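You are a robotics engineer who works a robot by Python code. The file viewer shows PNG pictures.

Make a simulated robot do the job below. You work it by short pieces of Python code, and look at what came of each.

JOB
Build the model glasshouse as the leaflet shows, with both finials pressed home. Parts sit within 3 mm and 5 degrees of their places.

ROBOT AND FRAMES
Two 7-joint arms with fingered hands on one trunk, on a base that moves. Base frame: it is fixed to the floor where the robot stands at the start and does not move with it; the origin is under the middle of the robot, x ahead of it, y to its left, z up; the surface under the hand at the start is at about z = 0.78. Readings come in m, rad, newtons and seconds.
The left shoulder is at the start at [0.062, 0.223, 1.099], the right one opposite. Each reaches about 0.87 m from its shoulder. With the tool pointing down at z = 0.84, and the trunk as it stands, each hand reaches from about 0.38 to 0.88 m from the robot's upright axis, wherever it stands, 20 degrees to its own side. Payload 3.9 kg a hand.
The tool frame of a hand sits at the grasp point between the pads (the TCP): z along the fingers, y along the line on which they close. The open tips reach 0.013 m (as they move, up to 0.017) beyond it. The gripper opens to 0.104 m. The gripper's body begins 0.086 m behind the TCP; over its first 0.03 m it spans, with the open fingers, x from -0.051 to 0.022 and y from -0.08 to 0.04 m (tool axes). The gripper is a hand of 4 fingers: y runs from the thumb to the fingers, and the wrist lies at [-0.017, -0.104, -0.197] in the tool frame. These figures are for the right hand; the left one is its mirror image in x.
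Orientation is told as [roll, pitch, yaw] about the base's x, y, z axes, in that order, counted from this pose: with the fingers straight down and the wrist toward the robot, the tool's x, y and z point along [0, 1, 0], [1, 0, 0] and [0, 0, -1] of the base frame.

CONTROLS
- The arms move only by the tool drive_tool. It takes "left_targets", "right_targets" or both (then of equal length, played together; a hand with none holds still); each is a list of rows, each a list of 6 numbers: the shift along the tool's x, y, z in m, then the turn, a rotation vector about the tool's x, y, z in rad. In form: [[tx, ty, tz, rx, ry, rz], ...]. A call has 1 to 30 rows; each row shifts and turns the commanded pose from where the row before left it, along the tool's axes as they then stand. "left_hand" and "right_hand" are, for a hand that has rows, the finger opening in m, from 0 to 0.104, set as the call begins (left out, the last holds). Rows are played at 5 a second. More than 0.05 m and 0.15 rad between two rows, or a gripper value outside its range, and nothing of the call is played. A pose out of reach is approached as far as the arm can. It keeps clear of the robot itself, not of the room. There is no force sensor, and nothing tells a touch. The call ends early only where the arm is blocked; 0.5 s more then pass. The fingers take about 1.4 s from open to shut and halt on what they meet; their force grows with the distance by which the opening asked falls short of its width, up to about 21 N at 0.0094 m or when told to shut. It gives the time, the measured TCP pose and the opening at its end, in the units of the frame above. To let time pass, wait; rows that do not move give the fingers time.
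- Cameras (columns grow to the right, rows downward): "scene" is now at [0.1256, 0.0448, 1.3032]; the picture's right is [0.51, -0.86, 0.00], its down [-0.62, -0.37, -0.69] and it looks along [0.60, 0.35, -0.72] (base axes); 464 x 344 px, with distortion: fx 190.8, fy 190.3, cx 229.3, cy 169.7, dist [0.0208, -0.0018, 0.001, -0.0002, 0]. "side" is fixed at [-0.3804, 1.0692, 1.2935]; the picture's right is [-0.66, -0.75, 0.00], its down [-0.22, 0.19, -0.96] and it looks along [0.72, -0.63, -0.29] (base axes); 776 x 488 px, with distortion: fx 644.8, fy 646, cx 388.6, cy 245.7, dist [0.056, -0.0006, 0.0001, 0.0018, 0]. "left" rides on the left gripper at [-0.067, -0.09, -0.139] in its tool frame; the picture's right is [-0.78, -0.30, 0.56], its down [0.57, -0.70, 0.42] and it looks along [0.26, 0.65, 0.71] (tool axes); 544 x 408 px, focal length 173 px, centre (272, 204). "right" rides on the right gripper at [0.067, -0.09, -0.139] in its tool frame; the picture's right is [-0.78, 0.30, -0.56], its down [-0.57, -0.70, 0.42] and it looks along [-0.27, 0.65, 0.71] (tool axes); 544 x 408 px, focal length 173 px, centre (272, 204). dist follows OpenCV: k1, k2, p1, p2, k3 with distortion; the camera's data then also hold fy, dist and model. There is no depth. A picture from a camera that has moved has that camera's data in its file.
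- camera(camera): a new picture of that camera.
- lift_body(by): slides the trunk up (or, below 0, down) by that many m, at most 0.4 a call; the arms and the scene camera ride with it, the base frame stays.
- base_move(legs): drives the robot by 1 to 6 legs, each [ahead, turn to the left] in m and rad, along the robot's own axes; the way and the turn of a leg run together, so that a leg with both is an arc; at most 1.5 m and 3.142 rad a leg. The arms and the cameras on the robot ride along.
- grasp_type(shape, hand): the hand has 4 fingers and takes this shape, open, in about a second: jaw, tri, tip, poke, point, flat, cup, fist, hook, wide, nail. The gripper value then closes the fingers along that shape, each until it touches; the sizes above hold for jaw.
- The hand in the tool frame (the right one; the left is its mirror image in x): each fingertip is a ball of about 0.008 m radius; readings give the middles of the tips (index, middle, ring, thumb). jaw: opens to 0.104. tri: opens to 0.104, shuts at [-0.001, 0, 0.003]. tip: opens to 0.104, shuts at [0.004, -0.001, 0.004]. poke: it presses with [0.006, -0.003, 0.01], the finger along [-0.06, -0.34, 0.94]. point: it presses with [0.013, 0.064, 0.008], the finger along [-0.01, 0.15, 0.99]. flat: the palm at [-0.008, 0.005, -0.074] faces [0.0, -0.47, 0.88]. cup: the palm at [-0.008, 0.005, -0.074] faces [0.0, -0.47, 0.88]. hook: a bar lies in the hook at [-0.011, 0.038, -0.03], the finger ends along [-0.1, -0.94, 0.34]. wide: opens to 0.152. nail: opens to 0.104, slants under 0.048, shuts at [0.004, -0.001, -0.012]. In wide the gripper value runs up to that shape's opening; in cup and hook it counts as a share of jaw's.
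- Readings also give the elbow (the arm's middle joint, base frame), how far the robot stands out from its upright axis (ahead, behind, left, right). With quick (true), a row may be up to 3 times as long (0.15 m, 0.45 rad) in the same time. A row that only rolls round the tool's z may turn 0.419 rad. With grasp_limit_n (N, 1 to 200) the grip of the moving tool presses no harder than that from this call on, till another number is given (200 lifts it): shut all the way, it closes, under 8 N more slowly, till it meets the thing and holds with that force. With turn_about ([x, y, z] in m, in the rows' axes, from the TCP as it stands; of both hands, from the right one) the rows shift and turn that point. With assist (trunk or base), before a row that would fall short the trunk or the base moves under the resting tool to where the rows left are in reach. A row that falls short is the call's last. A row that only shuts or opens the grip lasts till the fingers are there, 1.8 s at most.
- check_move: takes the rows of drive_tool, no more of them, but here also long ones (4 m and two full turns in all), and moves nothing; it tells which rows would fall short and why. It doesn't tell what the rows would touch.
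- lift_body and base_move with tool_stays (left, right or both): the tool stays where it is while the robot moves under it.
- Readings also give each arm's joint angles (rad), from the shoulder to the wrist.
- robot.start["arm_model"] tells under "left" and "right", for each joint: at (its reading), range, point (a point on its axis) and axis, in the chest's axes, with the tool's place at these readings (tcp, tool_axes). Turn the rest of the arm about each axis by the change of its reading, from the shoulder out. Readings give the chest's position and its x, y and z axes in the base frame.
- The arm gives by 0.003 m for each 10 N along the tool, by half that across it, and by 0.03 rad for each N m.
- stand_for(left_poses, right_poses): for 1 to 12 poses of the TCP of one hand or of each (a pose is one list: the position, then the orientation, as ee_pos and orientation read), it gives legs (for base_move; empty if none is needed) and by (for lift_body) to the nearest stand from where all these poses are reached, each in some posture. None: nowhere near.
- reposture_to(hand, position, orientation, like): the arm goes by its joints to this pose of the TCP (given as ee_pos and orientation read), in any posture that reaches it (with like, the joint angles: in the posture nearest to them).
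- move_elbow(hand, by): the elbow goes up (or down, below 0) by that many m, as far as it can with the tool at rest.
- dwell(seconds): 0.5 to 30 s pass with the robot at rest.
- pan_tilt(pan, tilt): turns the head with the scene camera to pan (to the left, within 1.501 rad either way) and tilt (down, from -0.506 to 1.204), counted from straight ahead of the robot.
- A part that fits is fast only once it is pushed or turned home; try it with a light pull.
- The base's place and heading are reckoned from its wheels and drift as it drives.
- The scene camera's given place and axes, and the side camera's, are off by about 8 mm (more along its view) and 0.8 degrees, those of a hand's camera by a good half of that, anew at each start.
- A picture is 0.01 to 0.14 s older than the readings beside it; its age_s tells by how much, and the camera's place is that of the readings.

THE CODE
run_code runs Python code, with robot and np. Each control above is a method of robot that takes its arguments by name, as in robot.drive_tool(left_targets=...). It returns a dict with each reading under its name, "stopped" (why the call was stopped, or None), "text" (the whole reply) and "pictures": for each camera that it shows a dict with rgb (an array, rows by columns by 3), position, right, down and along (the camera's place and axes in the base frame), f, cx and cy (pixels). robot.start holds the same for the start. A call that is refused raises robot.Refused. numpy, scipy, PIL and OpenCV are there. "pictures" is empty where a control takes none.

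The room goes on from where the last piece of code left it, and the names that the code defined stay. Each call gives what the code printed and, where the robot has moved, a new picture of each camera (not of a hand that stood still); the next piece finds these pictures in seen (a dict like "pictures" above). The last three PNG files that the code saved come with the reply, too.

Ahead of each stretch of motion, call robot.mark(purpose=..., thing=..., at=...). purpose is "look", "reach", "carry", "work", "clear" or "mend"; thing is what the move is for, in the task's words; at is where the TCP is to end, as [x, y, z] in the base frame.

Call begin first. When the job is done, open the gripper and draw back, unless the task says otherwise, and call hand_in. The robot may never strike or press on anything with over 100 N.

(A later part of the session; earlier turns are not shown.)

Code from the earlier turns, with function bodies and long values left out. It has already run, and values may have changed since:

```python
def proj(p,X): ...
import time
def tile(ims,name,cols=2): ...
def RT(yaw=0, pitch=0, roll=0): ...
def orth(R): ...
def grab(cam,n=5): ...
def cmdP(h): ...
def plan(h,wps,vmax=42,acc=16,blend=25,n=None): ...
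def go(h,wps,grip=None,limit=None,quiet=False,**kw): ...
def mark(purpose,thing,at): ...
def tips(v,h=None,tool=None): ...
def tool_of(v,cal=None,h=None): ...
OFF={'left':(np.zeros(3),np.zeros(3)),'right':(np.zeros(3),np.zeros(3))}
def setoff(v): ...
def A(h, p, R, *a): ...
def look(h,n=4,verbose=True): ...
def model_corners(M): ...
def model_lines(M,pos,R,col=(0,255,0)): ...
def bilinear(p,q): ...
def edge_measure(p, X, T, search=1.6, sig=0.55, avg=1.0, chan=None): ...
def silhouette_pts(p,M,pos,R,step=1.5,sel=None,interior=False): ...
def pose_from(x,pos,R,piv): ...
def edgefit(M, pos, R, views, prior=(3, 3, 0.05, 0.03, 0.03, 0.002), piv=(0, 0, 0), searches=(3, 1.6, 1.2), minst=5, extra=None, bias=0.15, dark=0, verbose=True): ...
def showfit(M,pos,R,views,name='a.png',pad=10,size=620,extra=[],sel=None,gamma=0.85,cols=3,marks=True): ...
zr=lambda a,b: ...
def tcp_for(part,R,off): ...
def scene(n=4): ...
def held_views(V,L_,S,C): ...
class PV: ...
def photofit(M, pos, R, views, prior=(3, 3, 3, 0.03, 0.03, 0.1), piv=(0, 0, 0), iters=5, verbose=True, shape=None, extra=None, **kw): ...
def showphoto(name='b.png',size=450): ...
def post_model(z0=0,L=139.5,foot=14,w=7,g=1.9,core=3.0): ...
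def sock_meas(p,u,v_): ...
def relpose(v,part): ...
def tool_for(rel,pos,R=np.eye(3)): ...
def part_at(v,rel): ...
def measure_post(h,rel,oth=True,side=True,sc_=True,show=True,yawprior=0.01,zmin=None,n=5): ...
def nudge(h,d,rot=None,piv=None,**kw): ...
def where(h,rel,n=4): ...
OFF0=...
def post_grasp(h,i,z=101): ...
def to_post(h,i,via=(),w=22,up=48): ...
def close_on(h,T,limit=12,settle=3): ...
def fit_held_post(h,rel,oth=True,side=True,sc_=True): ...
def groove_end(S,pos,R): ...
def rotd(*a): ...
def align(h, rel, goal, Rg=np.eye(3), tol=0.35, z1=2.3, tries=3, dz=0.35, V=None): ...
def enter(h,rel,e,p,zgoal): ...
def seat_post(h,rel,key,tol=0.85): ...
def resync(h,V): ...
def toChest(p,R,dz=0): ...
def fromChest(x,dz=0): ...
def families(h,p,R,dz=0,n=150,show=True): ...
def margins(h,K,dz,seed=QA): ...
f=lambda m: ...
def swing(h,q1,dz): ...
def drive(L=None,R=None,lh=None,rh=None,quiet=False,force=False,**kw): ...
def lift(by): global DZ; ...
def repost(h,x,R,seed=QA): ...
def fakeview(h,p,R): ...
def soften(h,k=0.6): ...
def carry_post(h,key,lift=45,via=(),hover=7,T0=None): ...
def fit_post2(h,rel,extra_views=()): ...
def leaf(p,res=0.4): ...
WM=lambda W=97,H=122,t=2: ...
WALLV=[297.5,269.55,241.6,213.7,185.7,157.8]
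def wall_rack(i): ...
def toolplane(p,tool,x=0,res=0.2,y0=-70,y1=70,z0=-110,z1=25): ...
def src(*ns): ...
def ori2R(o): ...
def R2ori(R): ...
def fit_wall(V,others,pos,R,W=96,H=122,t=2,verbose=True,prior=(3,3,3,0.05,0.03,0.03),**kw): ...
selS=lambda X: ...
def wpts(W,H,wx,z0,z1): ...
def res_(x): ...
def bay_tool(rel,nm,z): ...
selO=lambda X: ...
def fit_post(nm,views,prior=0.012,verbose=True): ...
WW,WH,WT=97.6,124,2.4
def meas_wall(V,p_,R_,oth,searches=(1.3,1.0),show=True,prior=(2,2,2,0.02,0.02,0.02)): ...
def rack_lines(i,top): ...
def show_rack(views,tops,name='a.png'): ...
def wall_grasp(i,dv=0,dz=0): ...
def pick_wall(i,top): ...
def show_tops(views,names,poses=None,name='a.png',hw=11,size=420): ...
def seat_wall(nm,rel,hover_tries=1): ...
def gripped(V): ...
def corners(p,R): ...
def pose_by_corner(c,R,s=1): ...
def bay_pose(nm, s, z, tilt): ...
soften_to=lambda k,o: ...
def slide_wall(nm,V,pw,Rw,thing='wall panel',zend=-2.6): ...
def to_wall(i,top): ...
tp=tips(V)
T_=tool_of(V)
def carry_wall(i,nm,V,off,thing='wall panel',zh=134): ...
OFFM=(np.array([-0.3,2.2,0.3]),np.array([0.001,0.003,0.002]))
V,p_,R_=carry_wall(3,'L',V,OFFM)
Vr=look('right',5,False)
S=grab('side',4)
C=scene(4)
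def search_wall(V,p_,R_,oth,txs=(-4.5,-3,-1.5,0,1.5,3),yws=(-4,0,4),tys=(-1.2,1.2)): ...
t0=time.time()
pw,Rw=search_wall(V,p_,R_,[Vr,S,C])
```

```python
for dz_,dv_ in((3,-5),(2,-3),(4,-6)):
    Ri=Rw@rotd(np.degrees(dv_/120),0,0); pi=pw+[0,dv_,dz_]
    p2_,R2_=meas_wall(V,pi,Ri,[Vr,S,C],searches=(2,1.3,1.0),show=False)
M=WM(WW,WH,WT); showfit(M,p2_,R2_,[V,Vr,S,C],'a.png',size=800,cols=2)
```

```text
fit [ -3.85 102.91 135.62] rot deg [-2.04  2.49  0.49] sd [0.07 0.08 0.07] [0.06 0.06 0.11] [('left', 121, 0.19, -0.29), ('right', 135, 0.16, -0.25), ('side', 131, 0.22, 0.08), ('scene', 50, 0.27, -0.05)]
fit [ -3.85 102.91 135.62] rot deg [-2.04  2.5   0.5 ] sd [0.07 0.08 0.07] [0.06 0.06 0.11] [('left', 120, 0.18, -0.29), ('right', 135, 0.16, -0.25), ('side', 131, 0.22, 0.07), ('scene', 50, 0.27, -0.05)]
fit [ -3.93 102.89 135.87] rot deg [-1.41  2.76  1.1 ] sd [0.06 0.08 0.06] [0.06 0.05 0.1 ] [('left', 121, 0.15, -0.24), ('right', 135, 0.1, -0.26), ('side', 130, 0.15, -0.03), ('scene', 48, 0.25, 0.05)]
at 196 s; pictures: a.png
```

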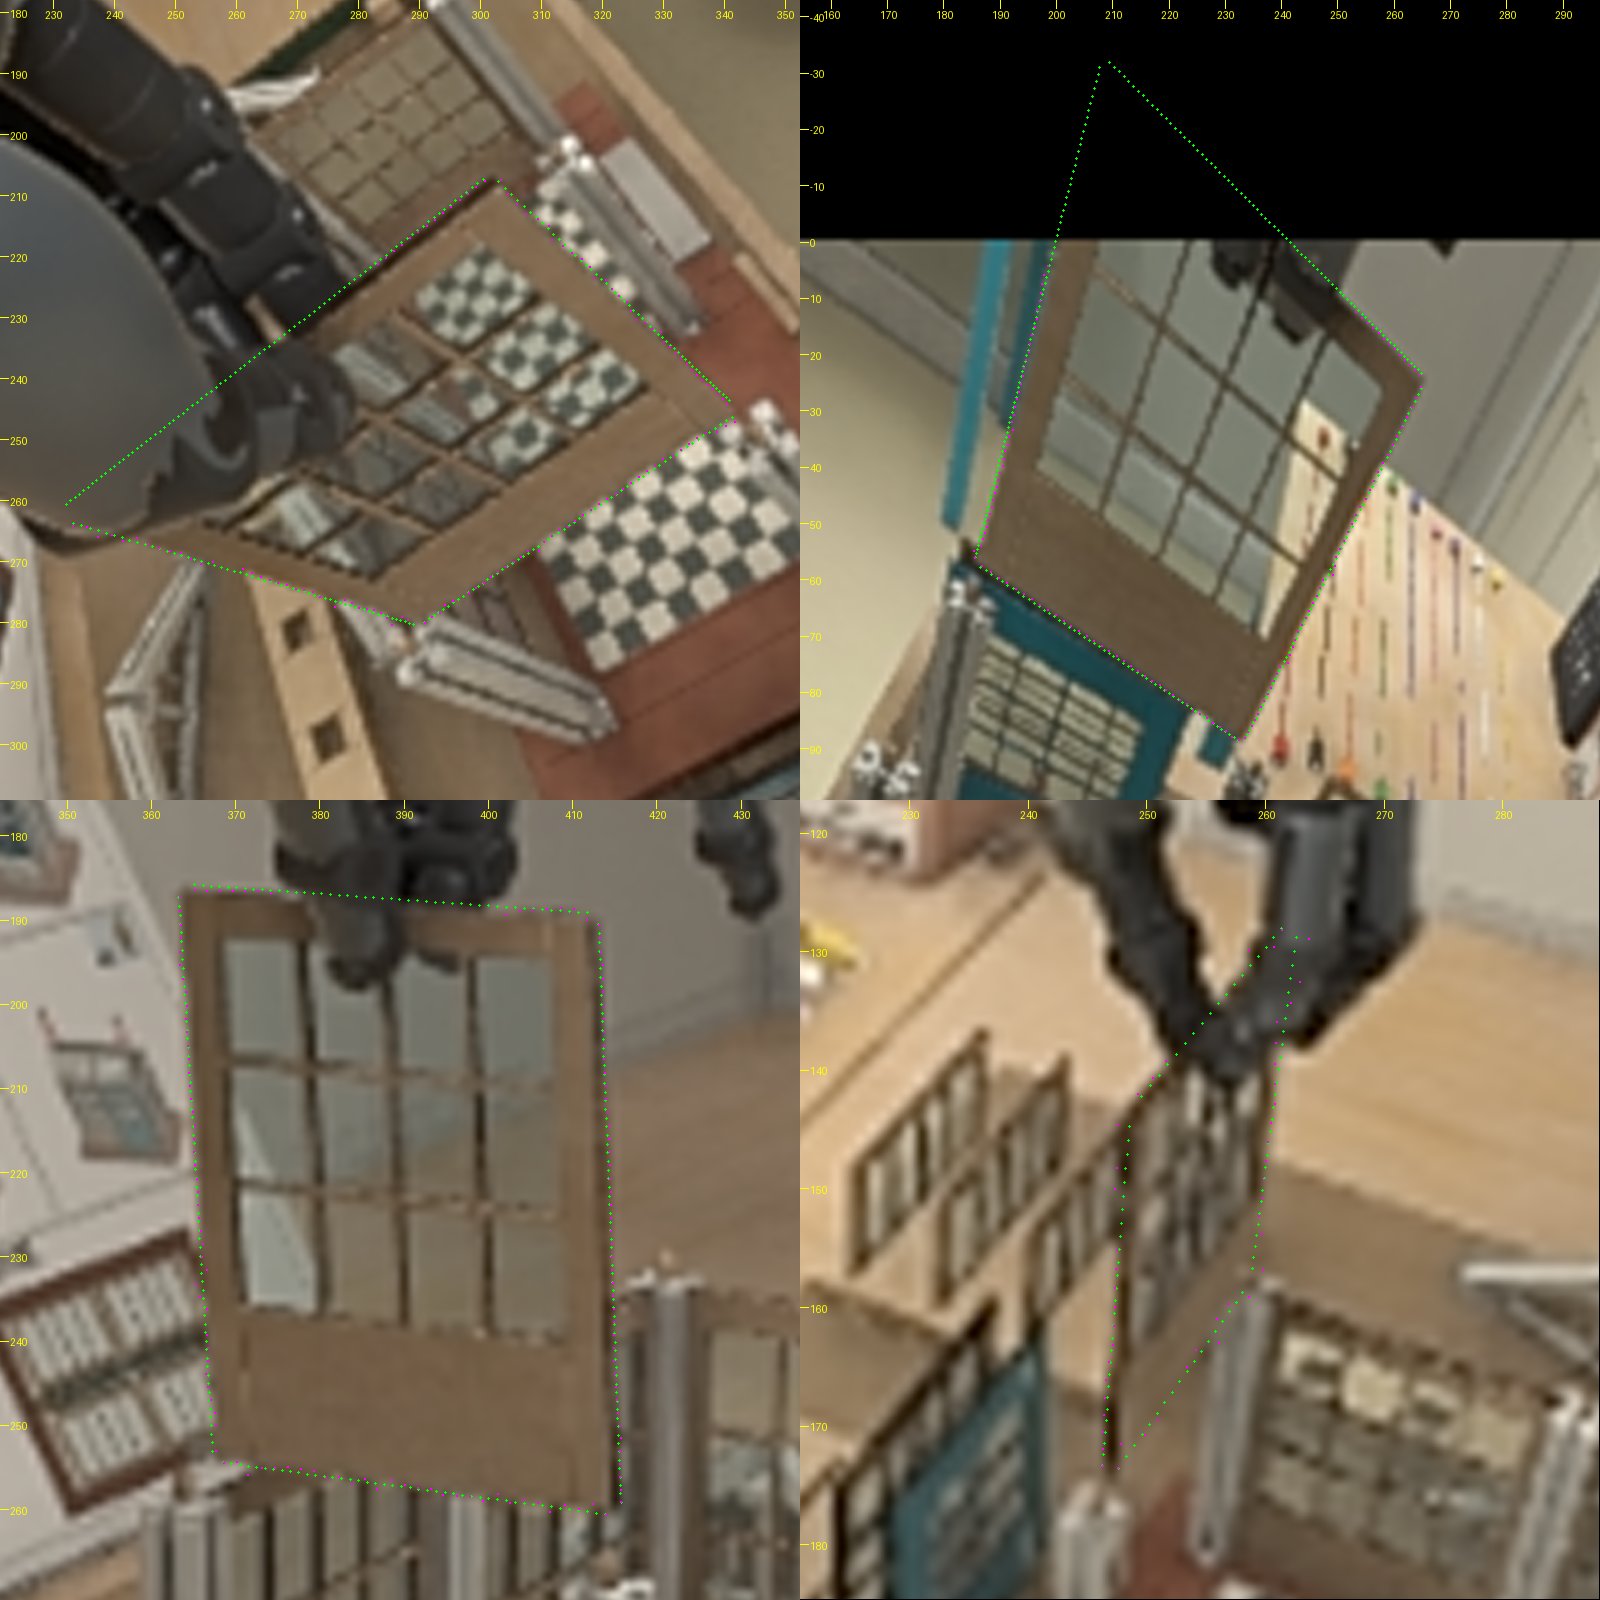

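```python
WW,WH=97.4,123.2
pw,Rw=meas_wall(V,p2_,R2_,[Vr,S,C],searches=(1.3,1.0),show=False)
pw,Rw=meas_wall(V,pw,Rw,[Vr,S,C],searches=(1.0,1.0),show=False)
RELW=relpose(V,(pw,Rw)); print(RELW[0],corners(pw,Rw))
def hover_wall(nm,rel,k=0.5):
    soften_to(k,OFFM)
    go('left',[A('left',*tool_for(rel,*bay_pose(nm,48.1,126.0,2.0)))],vmax=5,acc=4,quiet=True)
    return remeasure(rel)
def remeasure(rel,names=None):
    global Vr,S,C
    V,p_,R_=where('left',rel); Vr=look('right',5,False); S=grab('side',4); C=scene(4)
    pw,Rw=meas_wall(V,p_,R_,[Vr,S,C],searches=(1.6,1.3,1.0)); print('corners',np.round(corners(pw,Rw),2).tolist())
    if names: show_tops([V,Vr,S,C],names,name='b.png')
    return V,pw,Rw
V,pw,Rw=hover_wall('L',RELW)
```

```text
fit [ -3.89 102.97 136.29] rot deg [-1.31  2.72  1.23] sd [0.06 0.08 0.06] [0.06 0.05 0.1 ] [('left', 121, 0.16, -0.19), ('right', 134, 0.08, -0.12), ('side', 130, 0.13, 0.01), ('scene', 46, 0.29, 0.06)]
fit [ -3.88 102.97 136.29] rot deg [-1.31  2.72  1.24] sd [0.06 0.08 0.06] [0.06 0.05 0.1 ] [('left', 121, 0.16, -0.19), ('right', 134, 0.08, -0.12), ('side', 130, 0.13, 0.0), ('scene', 45, 0.29, 0.06)]
[  0.5288  -6.5406 120.1588] (array([ 44.751 , 103.9942, 133.9647]), array([-52.5167, 101.9429, 138.6064]))
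left tool [  1.42 105.71 249.08] off [-1.7   1.99  1.11] [-3.9  2.8  5.6]
  part [ -0.76 104.23 128.77] [-0.35  2.09  0.18]
right tool [  95.6  -243.77  199.79] off [ 0.6   1.23 -0.21] [ 0.1 -0.9  1.5]
fit [ -0.85 103.82 128.71] rot deg [-0.57  2.06  0.33] sd [0.07 0.08 0.06] [0.07 0.06 0.1 ] [('left', 122, 0.2, -0.09), ('right', 131, 0.16, -0.17), ('side', 131, 0.18, 0.04), ('scene', 50, 0.27, 0.09)]
corners [[47.82, 104.1, 126.96], [-49.52, 103.55, 130.46]]
at 197 s; pictures: scene, left, side, a.png
```

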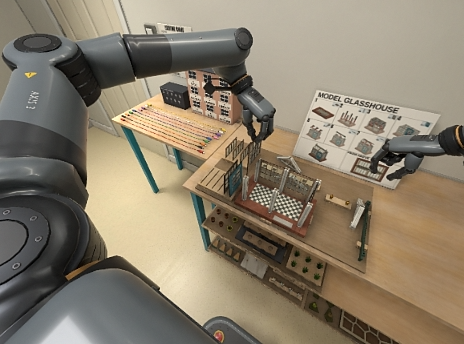

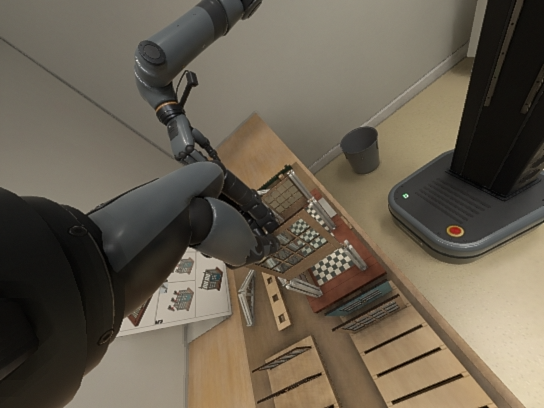

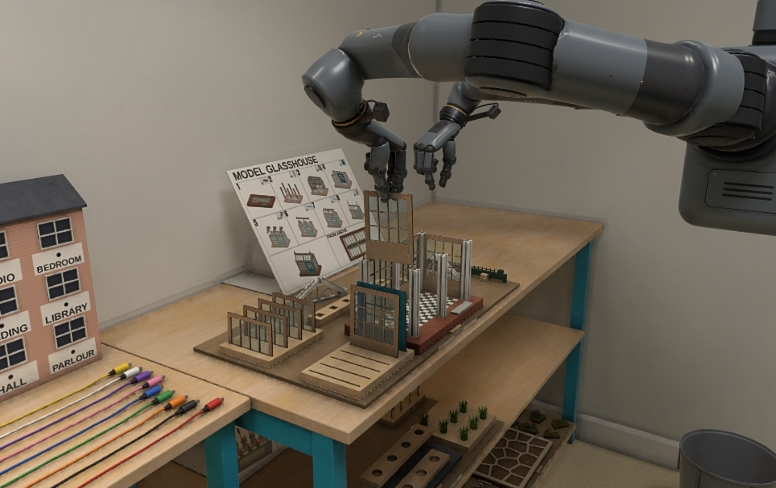

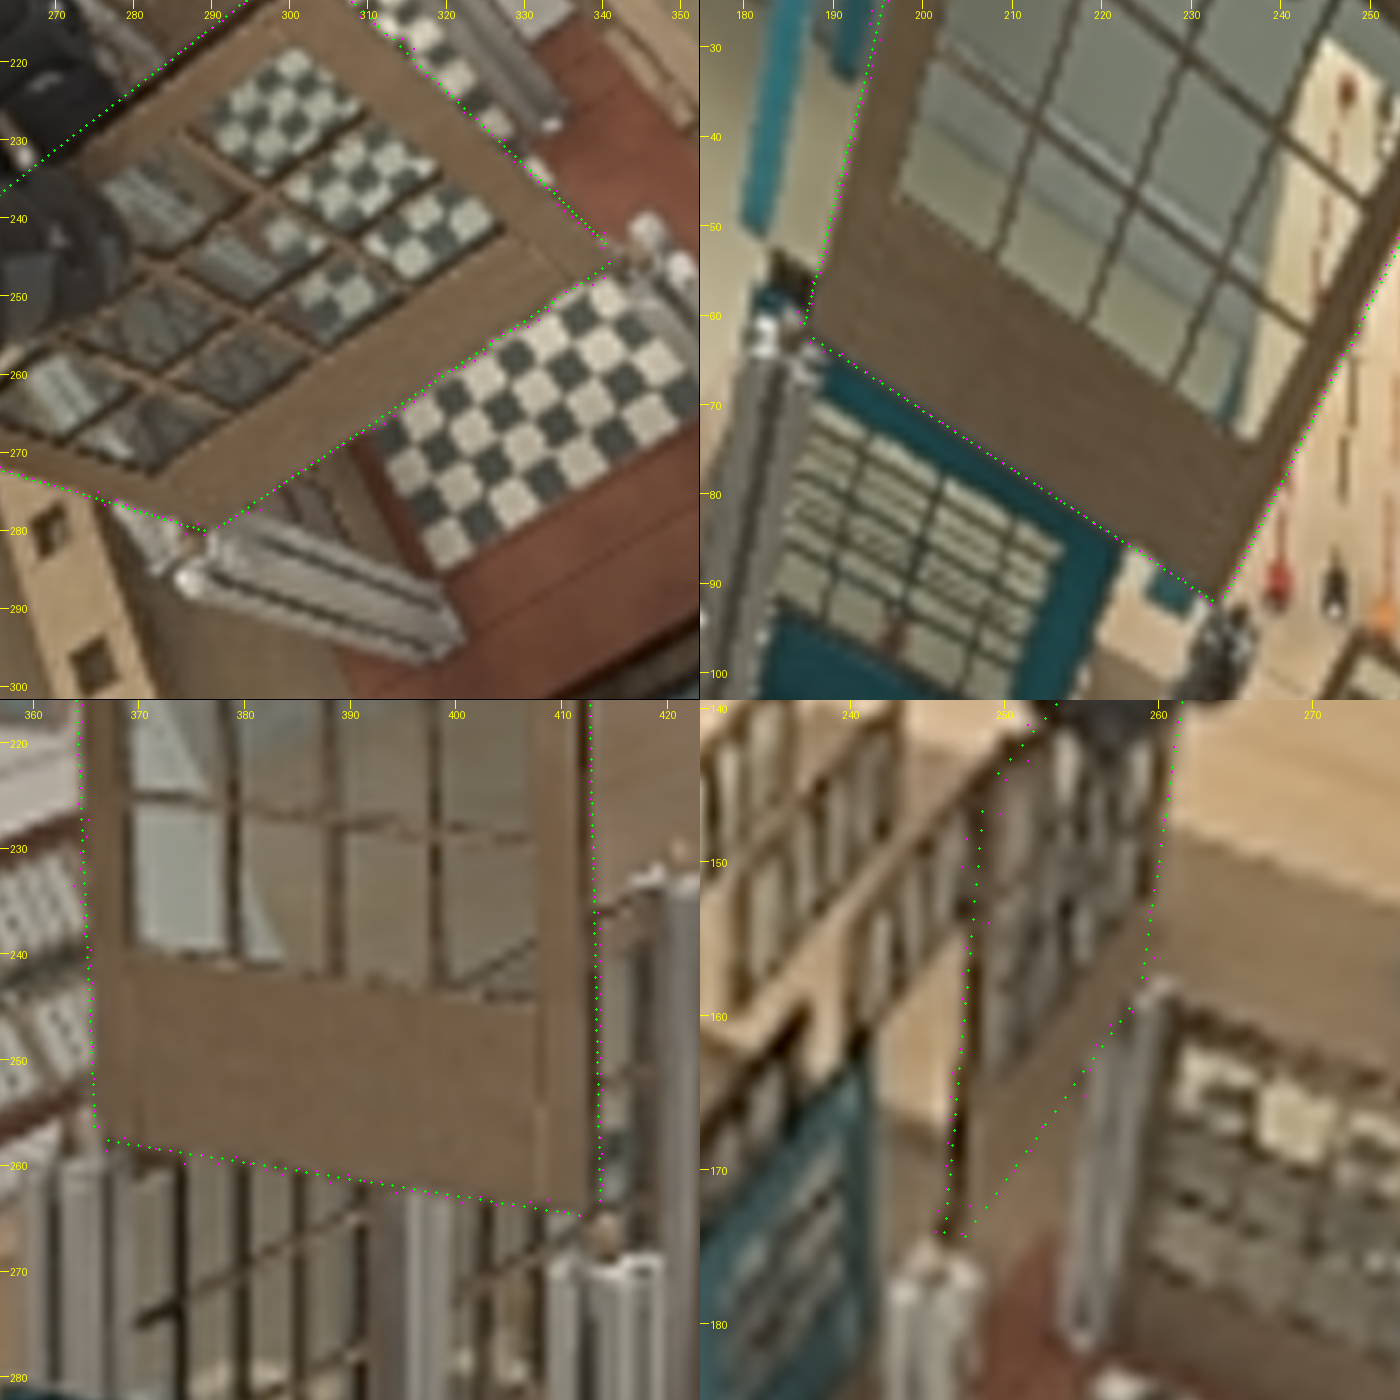

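```python
def avg_rel(a,b,k=0.5): return k*a[0]+(1-k)*b[0],orth(k*a[1]+(1-k)*b[1])
def corner_in(nm,rel,names):
    go('left',[A('left',*tool_for(rel,*bay_pose(nm,48.0,124.8,2.0))),A('left',*tool_for(rel,*bay_pose(nm,48.0,120.0,2.0)))],vmax=2.0,acc=3,blend=0.5,quiet=True)
    return remeasure(rel,names)
def second_in(nm,rel,names):
    go('left',[A('left',*tool_for(rel,*bay_pose(nm,49.8,120.0,1.7))),A('left',*tool_for(rel,*bay_pose(nm,49.6,118.0,0.4))),A('left',*tool_for(rel,*bay_pose(nm,48.9,113.5,0.0)))],vmax=2.0,acc=3,blend=0.5,quiet=True)
    return remeasure(rel,names)
def slip(V,pw,Rw,rel): 
    d=relpose(V,(pw,Rw))[0]-rel[0]; print('slip',np.round(d,2)); return d
RELW=avg_rel(relpose(V,(pw,Rw)),RELW,0.6)
OFFM=(np.array([-1.8,2.0,0.6]),np.array([-0.0005,0.002,0.004])); soften_to(0.4,OFFM)
V,pw,Rw=corner_in('L',RELW,['FL','NL']); d_=slip(V,pw,Rw,RELW)
if corners(pw,Rw)[0][2]<121.6 and np.abs(d_).max()<1.2:
    soften_to(0.5,OFFM); V,pw,Rw=second_in('L',RELW,['FL','NL']); d_=slip(V,pw,Rw,RELW)
```

```text
left tool [  3.06 106.72 243.14] off [-0.06  3.21  1.89] [0.7 1.9 1.1]
  part [  1.02 106.34 122.78] [ 0.15  1.98 -0.2 ]
right tool [  95.85 -243.95  199.74] off [ 0.85  1.05 -0.26] [ 0.1 -0.7  1.7]
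fit [  0.9  106.28 122.74] rot deg [ 0.01  1.92 -0.35] sd [0.06 0.08 0.07] [0.07 0.06 0.1 ] [('left', 115, 0.16, -0.07), ('right', 119, 0.13, -0.18), ('side', 115, 0.18, -0.01), ('scene', 43, 0.32, 0.09)]
corners [[49.58, 105.99, 121.11], [-47.77, 106.58, 124.37]]
slip [-0.11  0.06  0.05]
left tool [ -2.61 106.22 233.75] off [-1.56  3.32  1.13] [4.8 0.  0.3]
  part [ -0.26 106.08 113.39] [ 0.27 -0.11 -0.13]
right tool [  95.63 -243.78  199.78] off [ 0.63  1.22 -0.22] [ 0.2 -0.9  1.5]
fit [ -0.56 105.75 113.36] rot deg [ 0.01 -0.07  0.12] sd [0.07 0.08 0.08] [0.07 0.08 0.12] [('left', 108, 0.22, -0.18), ('right', 114, 0.22, -0.03), ('side', 112, 0.2, 0.08), ('scene', 40, 0.25, 0.12)]
corners [[48.14, 105.85, 113.42], [-49.26, 105.65, 113.3]]
slip [-0.28  0.35  0.05]
at 201 s; pictures: scene, left, side, a.png, b.png
```

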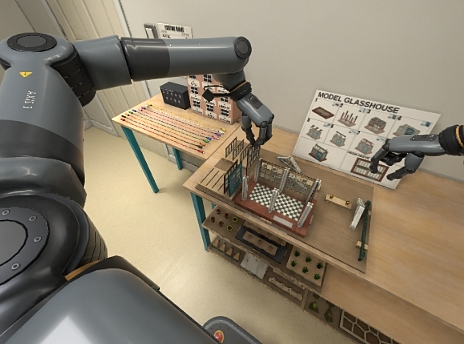

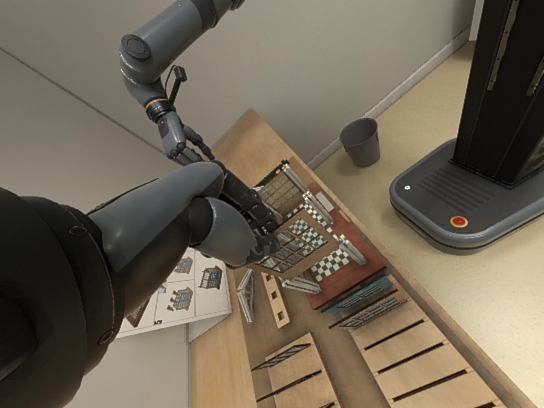

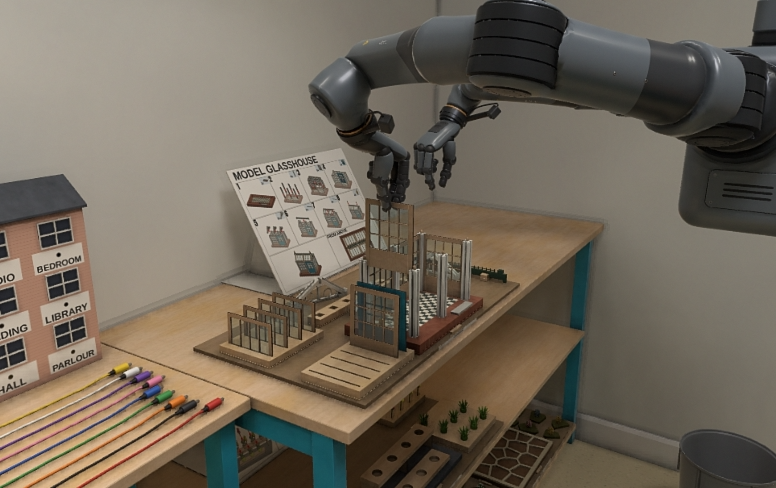

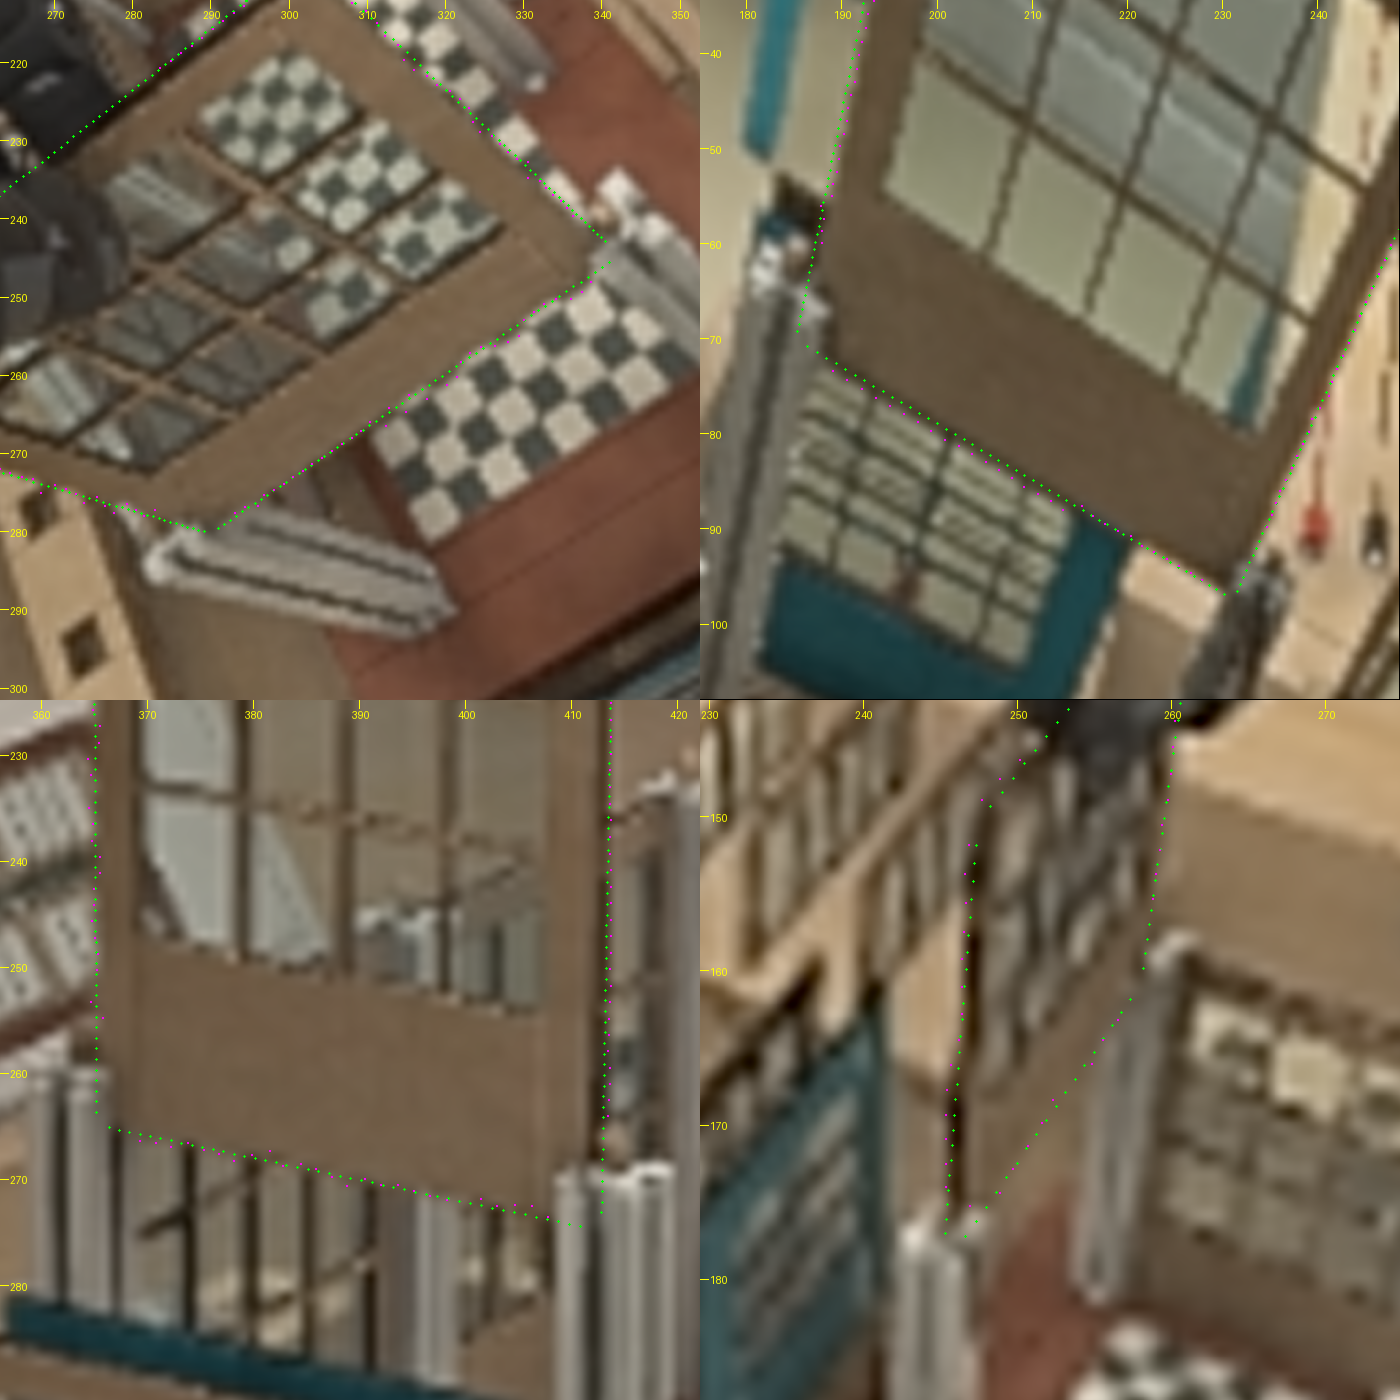

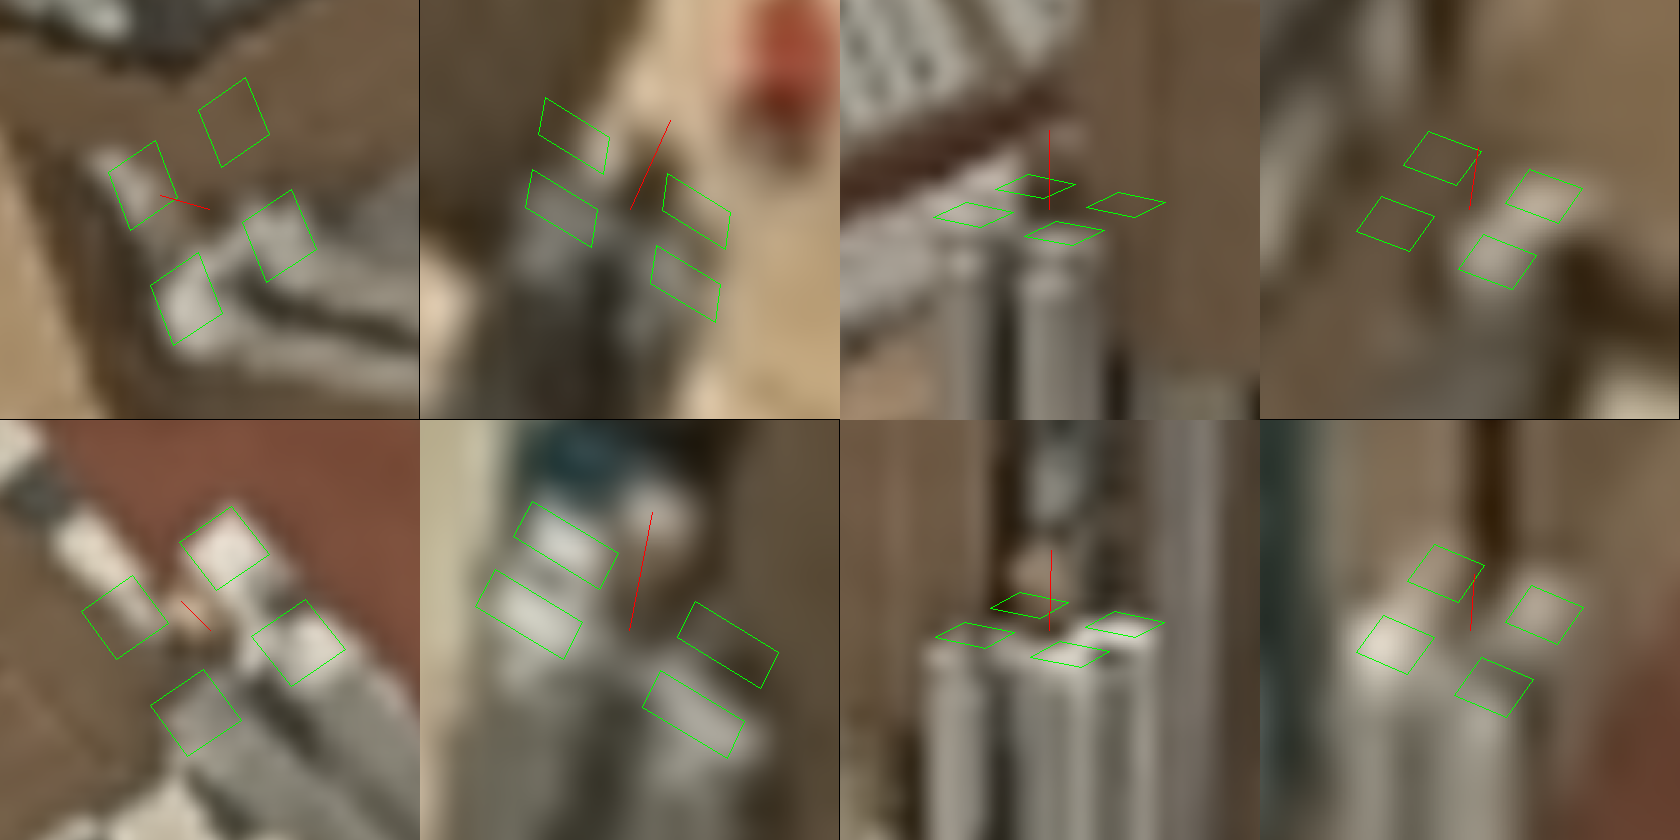

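```python
OFFM=(np.array([-1.2,2.6,0.9]),np.array([0.001,0.001,0.002]))
V,p_,R_=slide_wall('L',V,pw,Rw,zend=-2.3)
S=grab('side',4); show_rack([S,V],{4:-6,5:2.6})
```

```text
left tool [ -1.3  106.6  120.09] off [-0.73  4.27  3.02] [1.3 0.1 3.2]
  part [  0.64 105.92  -0.29] [-0.09 -0.02  0.12]
[[-0.0069, 0.0072, 0.0029], [0.011, 0.006, 0.0043], [0.0304, -0.0049, -0.0639], [0.0001, -0.0086, 0.0021]]
at 203 s; pictures: scene, left, side, b.png, a.png
```

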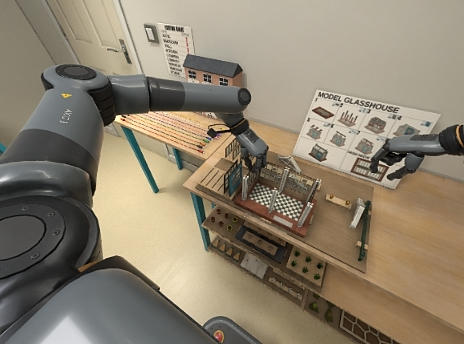

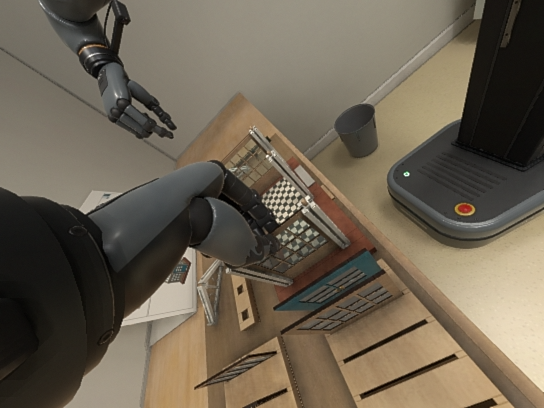

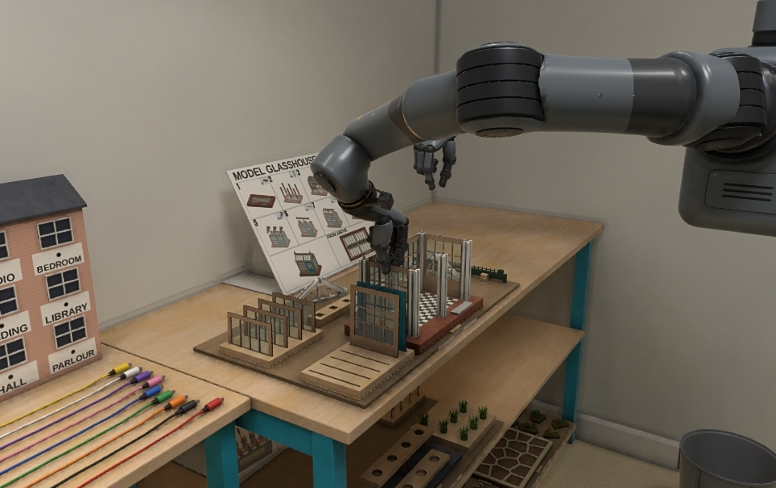

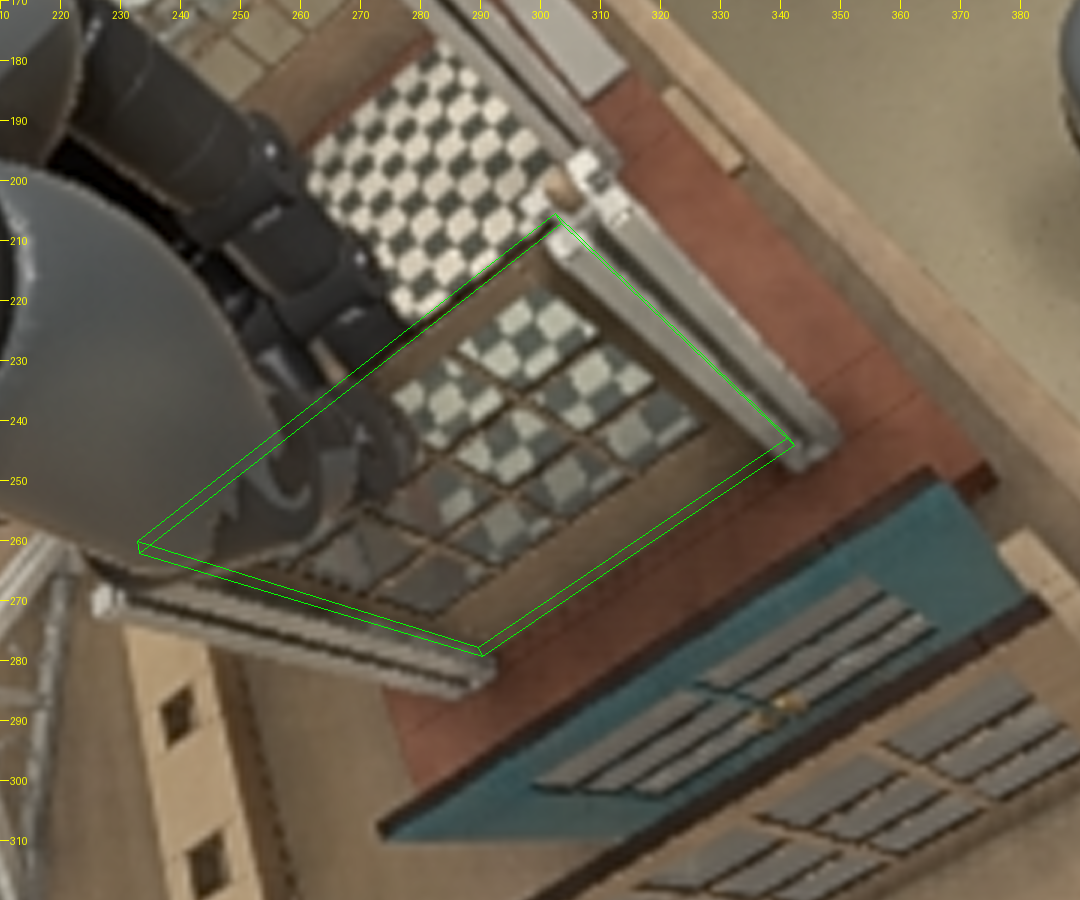

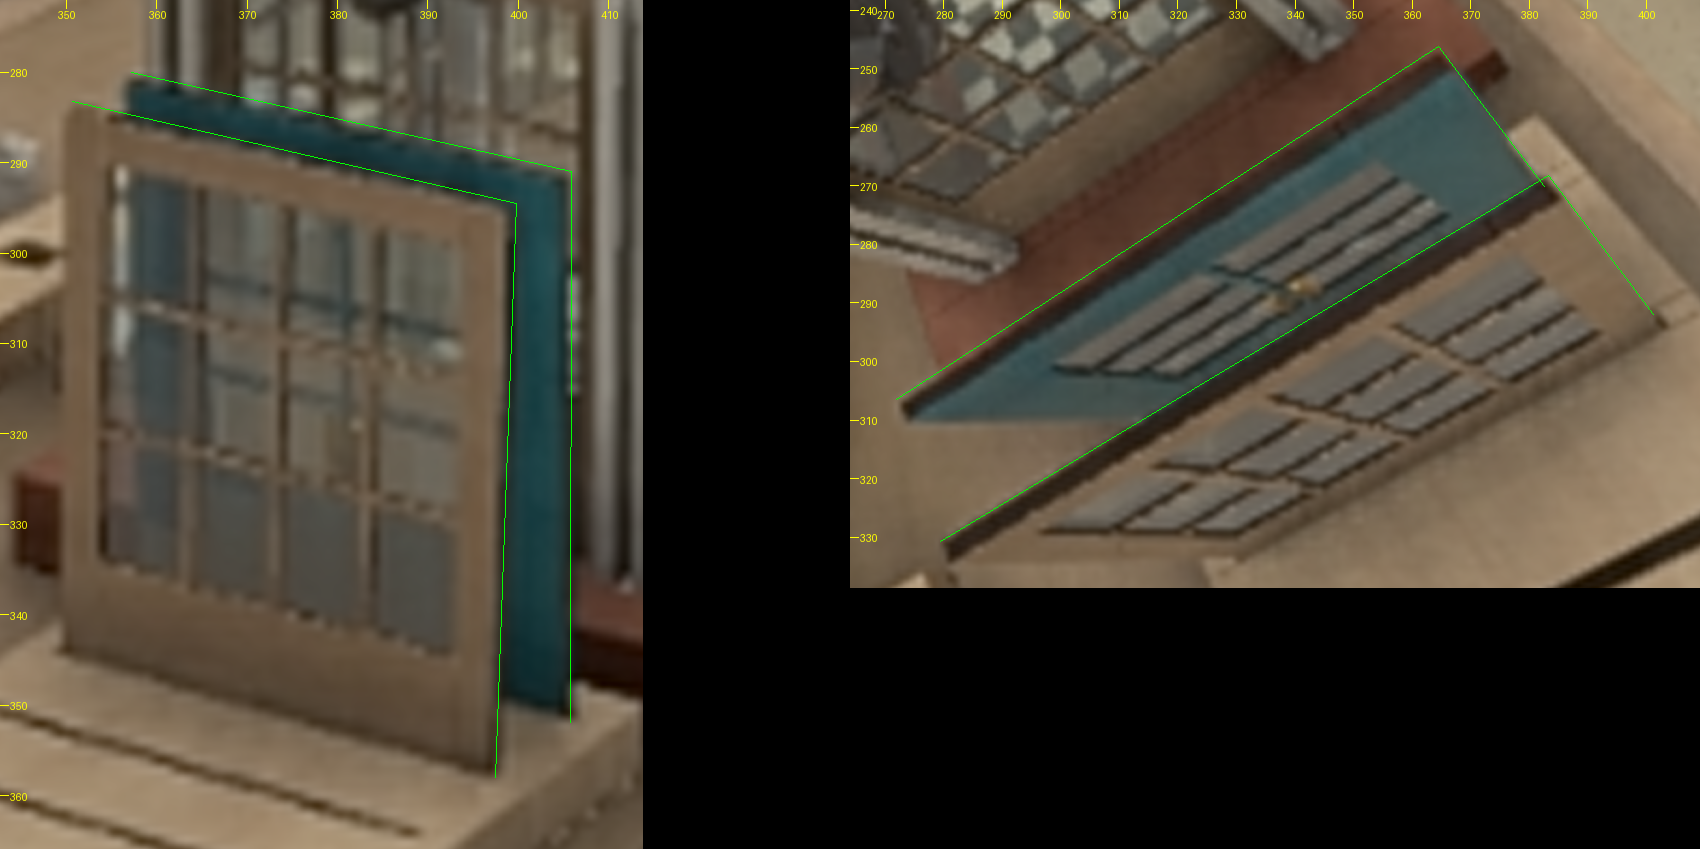

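```python
relA=(np.array([0,-10.,122.]),rotd(0,0,0))
def mkrel(tilt):
    R=rotd(-tilt,0,0)@rotd(0,0,-2)@RT(-90); return (R.T@np.array([0,0,-121.]),R.T)
for tilt in(3,5):
    rel=mkrel(tilt)
    K={nm+str(z):tool_for(rel,*bay_pose(nm,48.5,z,2.0 if z>100 else 0)) for nm in('NL','NR') for z in(148,134,0)}
    K['g4']=wall_grasp(4);K['up4']=wall_grasp(4,0,168);K['g5']=wall_grasp(5)
    print(list(K))
    for dz in(0,0.04,0.08,0.12,0.2,0.28,0.36):
        mg,Q=margins('left',K,dz); print(tilt,dz,np.round(mg,2),np.round(Q[0],2))
print([ (j['range']) for j in robot.start['arm_model']['left']['joints']] if 'joints' in robot.start['arm_model']['left'] else robot.start['arm_model']['left'])
```

```text
['NL148', 'NL134', 'NL0', 'NR148', 'NR134', 'NR0', 'g4', 'up4', 'g5']
3 0 [0.14 0.12 0.06 0.22 0.2  0.15 0.59 0.35 0.63] [ 1.52  1.57 -1.05  2.37  1.4  -1.32  1.22]
3 0.04 [0.09 0.08 0.08 0.17 0.16 0.18 0.64 0.41 0.69] [ 1.37  1.57 -1.02  2.42  1.27 -1.28  1.26]
3 0.08 [0.06 0.05 0.12 0.14 0.14 0.22 0.69 0.47 0.73] [ 1.23  1.55 -1.02  2.45  1.13 -1.25  1.31]
3 0.12 [0.05 0.05 0.18 0.14 0.14 0.28 0.73 0.53 0.78] [ 1.12  1.52 -1.05  2.47  0.99 -1.21  1.35]
3 0.2 [0.08 0.1  0.34 0.17 0.19 0.44 0.79 0.63 0.84] [ 0.98  1.45 -1.19  2.43  0.69 -1.13  1.43]
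3 0.28 [0.19 0.22 0.56 0.29 0.31 0.66 0.82 0.72 0.87] [ 0.83  1.34 -1.29  2.32  0.42 -1.06  1.5 ]
3 0.36 [0.37 0.4  0.83 0.46 0.49 0.93 0.75 0.79 0.85] [ 0.68  1.2  -1.33  2.15  0.21 -0.99  1.54]
['NL148', 'NL134', 'NL0', 'NR148', 'NR134', 'NR0', 'g4', 'up4', 'g5']
5 0 [0.12 0.1  0.04 0.2  0.18 0.14 0.59 0.35 0.63] [ 1.46  1.58 -1.    2.4   1.35 -1.32  1.24]
5 0.04 [0.07 0.06 0.06 0.15 0.14 0.17 0.64 0.41 0.69] [ 1.31  1.57 -0.98  2.44  1.22 -1.28  1.28]
5 0.08 [0.04 0.03 0.11 0.12 0.12 0.21 0.69 0.47 0.73] [ 1.18  1.55 -0.98  2.47  1.08 -1.25  1.32]
5 0.12 [0.03 0.03 0.17 0.12 0.12 0.27 0.73 0.53 0.78] [ 1.08  1.52 -1.03  2.48  0.93 -1.21  1.37]
5 0.2 [0.07 0.09 0.34 0.16 0.18 0.44 0.79 0.63 0.84] [ 0.94  1.45 -1.18  2.44  0.62 -1.13  1.46]
5 0.28 [0.19 0.21 0.56 0.28 0.31 0.66 0.82 0.72 0.87] [ 0.8   1.34 -1.29  2.33  0.36 -1.06  1.53]
5 0.36 [0.37 0.4  0.84 0.46 0.49 0.94 0.75 0.79 0.85] [ 0.65  1.19 -1.31  2.15  0.14 -0.99  1.56]
{'at': [-0.40911, 1.04947, 1.1966, 2.32722, 1.53816, -1.79577, 0.20979], 'range': [[-1.15192, 2.96706], [-0.40143, 2.56563], [-2.56563, 2.56563], [0.03491, 2.51327], [-2.86234, 2.86234], [-2.00713, 2.00713], [-3.00197, 3.00197]], 'point': [[0.0699, 0.1534, 0.0001], [0.0617, 0.2224, 0.0017], [0.0364, 0.2961, -0.0365], [-0.005, 0.4836, -0.1072], [0.0691, 0.4905, -0.022], [0.2247, 0.5036, 0.16], [0.2578, 0.5035, 0.116]], 'axis': [[0.0, -0.9553, -0.2957], [0.9175, 0.1176, -0.3799], [0.2911, -0.8494, 0.4402], [0.7551, -0.0786, -0.6509], [-0.6271, 0.2033, -0.752], [-0.1667, -0.978, -0.1253], [-0.6019, 0.0002, 0.7986]], 'slides': [False, False, False, False, False, False, False], 'tcp': [0.3291, 0.4867, -0.0366], 'tool_axes': [[0.0004, 1.0, 0.0], [1.0, -0.0004, 0.0001], [0.0001, 0.0, -1.0]]}
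at 203 s; pictures: none, as the robot has not moved
```

```python
def to_wall(i,top,off,zup=36):
    pc,Rc=cmdP('left'); OFF['left']=off
    Tg=wall_grasp(i,top+3.5,17); thing='wall panel' if i<5 else 'door'
    zt=max(pc[2]+zup,152)
    up=plan('left',[(pc+[0,0,14],Rc,8),(np.r_[pc[:2],zt],Rc),A('left',np.r_[Tg[0][:2],zt],Tg[1]),A('left',*Tg,14)],blend=[0,14,18])
    mark('reach',thing,wall_grasp(i)[0])
    drive(L=[[0.]*6]*2+up,lh=11,quiet=True)
    return look('left',5)
OFFR=(np.array([-0.7,3.2,1.2]),np.array([-0.001,0.002,0.001]))
V=to_wall(4,-4.2,OFFR); tp=tips(V); print(np.round(tp,1))
assert abs(tp[:2,1].mean()-(WALLV[4]-13.5))<2.5
OFF0_keep=OFF0['left']; OFF0['left']=OFFR
V=pick_wall(4,-4.2); assert gripped(V)
S=grab('side',4); show_rack([S,V],{4:0,5:-4})
```

```text
left n 25 rms 0.12 dv [ 0.2  1.3 -1.1  0.  -0.2  0.3]
left tool [-20.   183.31 117.46] off [-0.1   1.11  0.46] [-3.2  1.7  2.4]
[[-27.7 170.8 113.7]
 [ -9.7 170.2 114.1]
 [  9.6 190.9 171.9]
 [-20.  197.1 114.9]]
grip 0.0013 [[-0.0066, 0.0055, 0.0035], [0.0116, 0.0046, 0.0018], [0.0298, -0.0071, -0.0596], [0.0002, -0.0078, 0.0019]]
left n 23 rms 0.13 dv [ 0.4  0.1 -1.1  0.3 -1.2 -0.8]
left tool [-20.79 185.91 105.4 ] off [-0.47  1.55  4.88] [-8.  -5.9  4.2]
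at 210 s; pictures: scene, left, side, a.png
```

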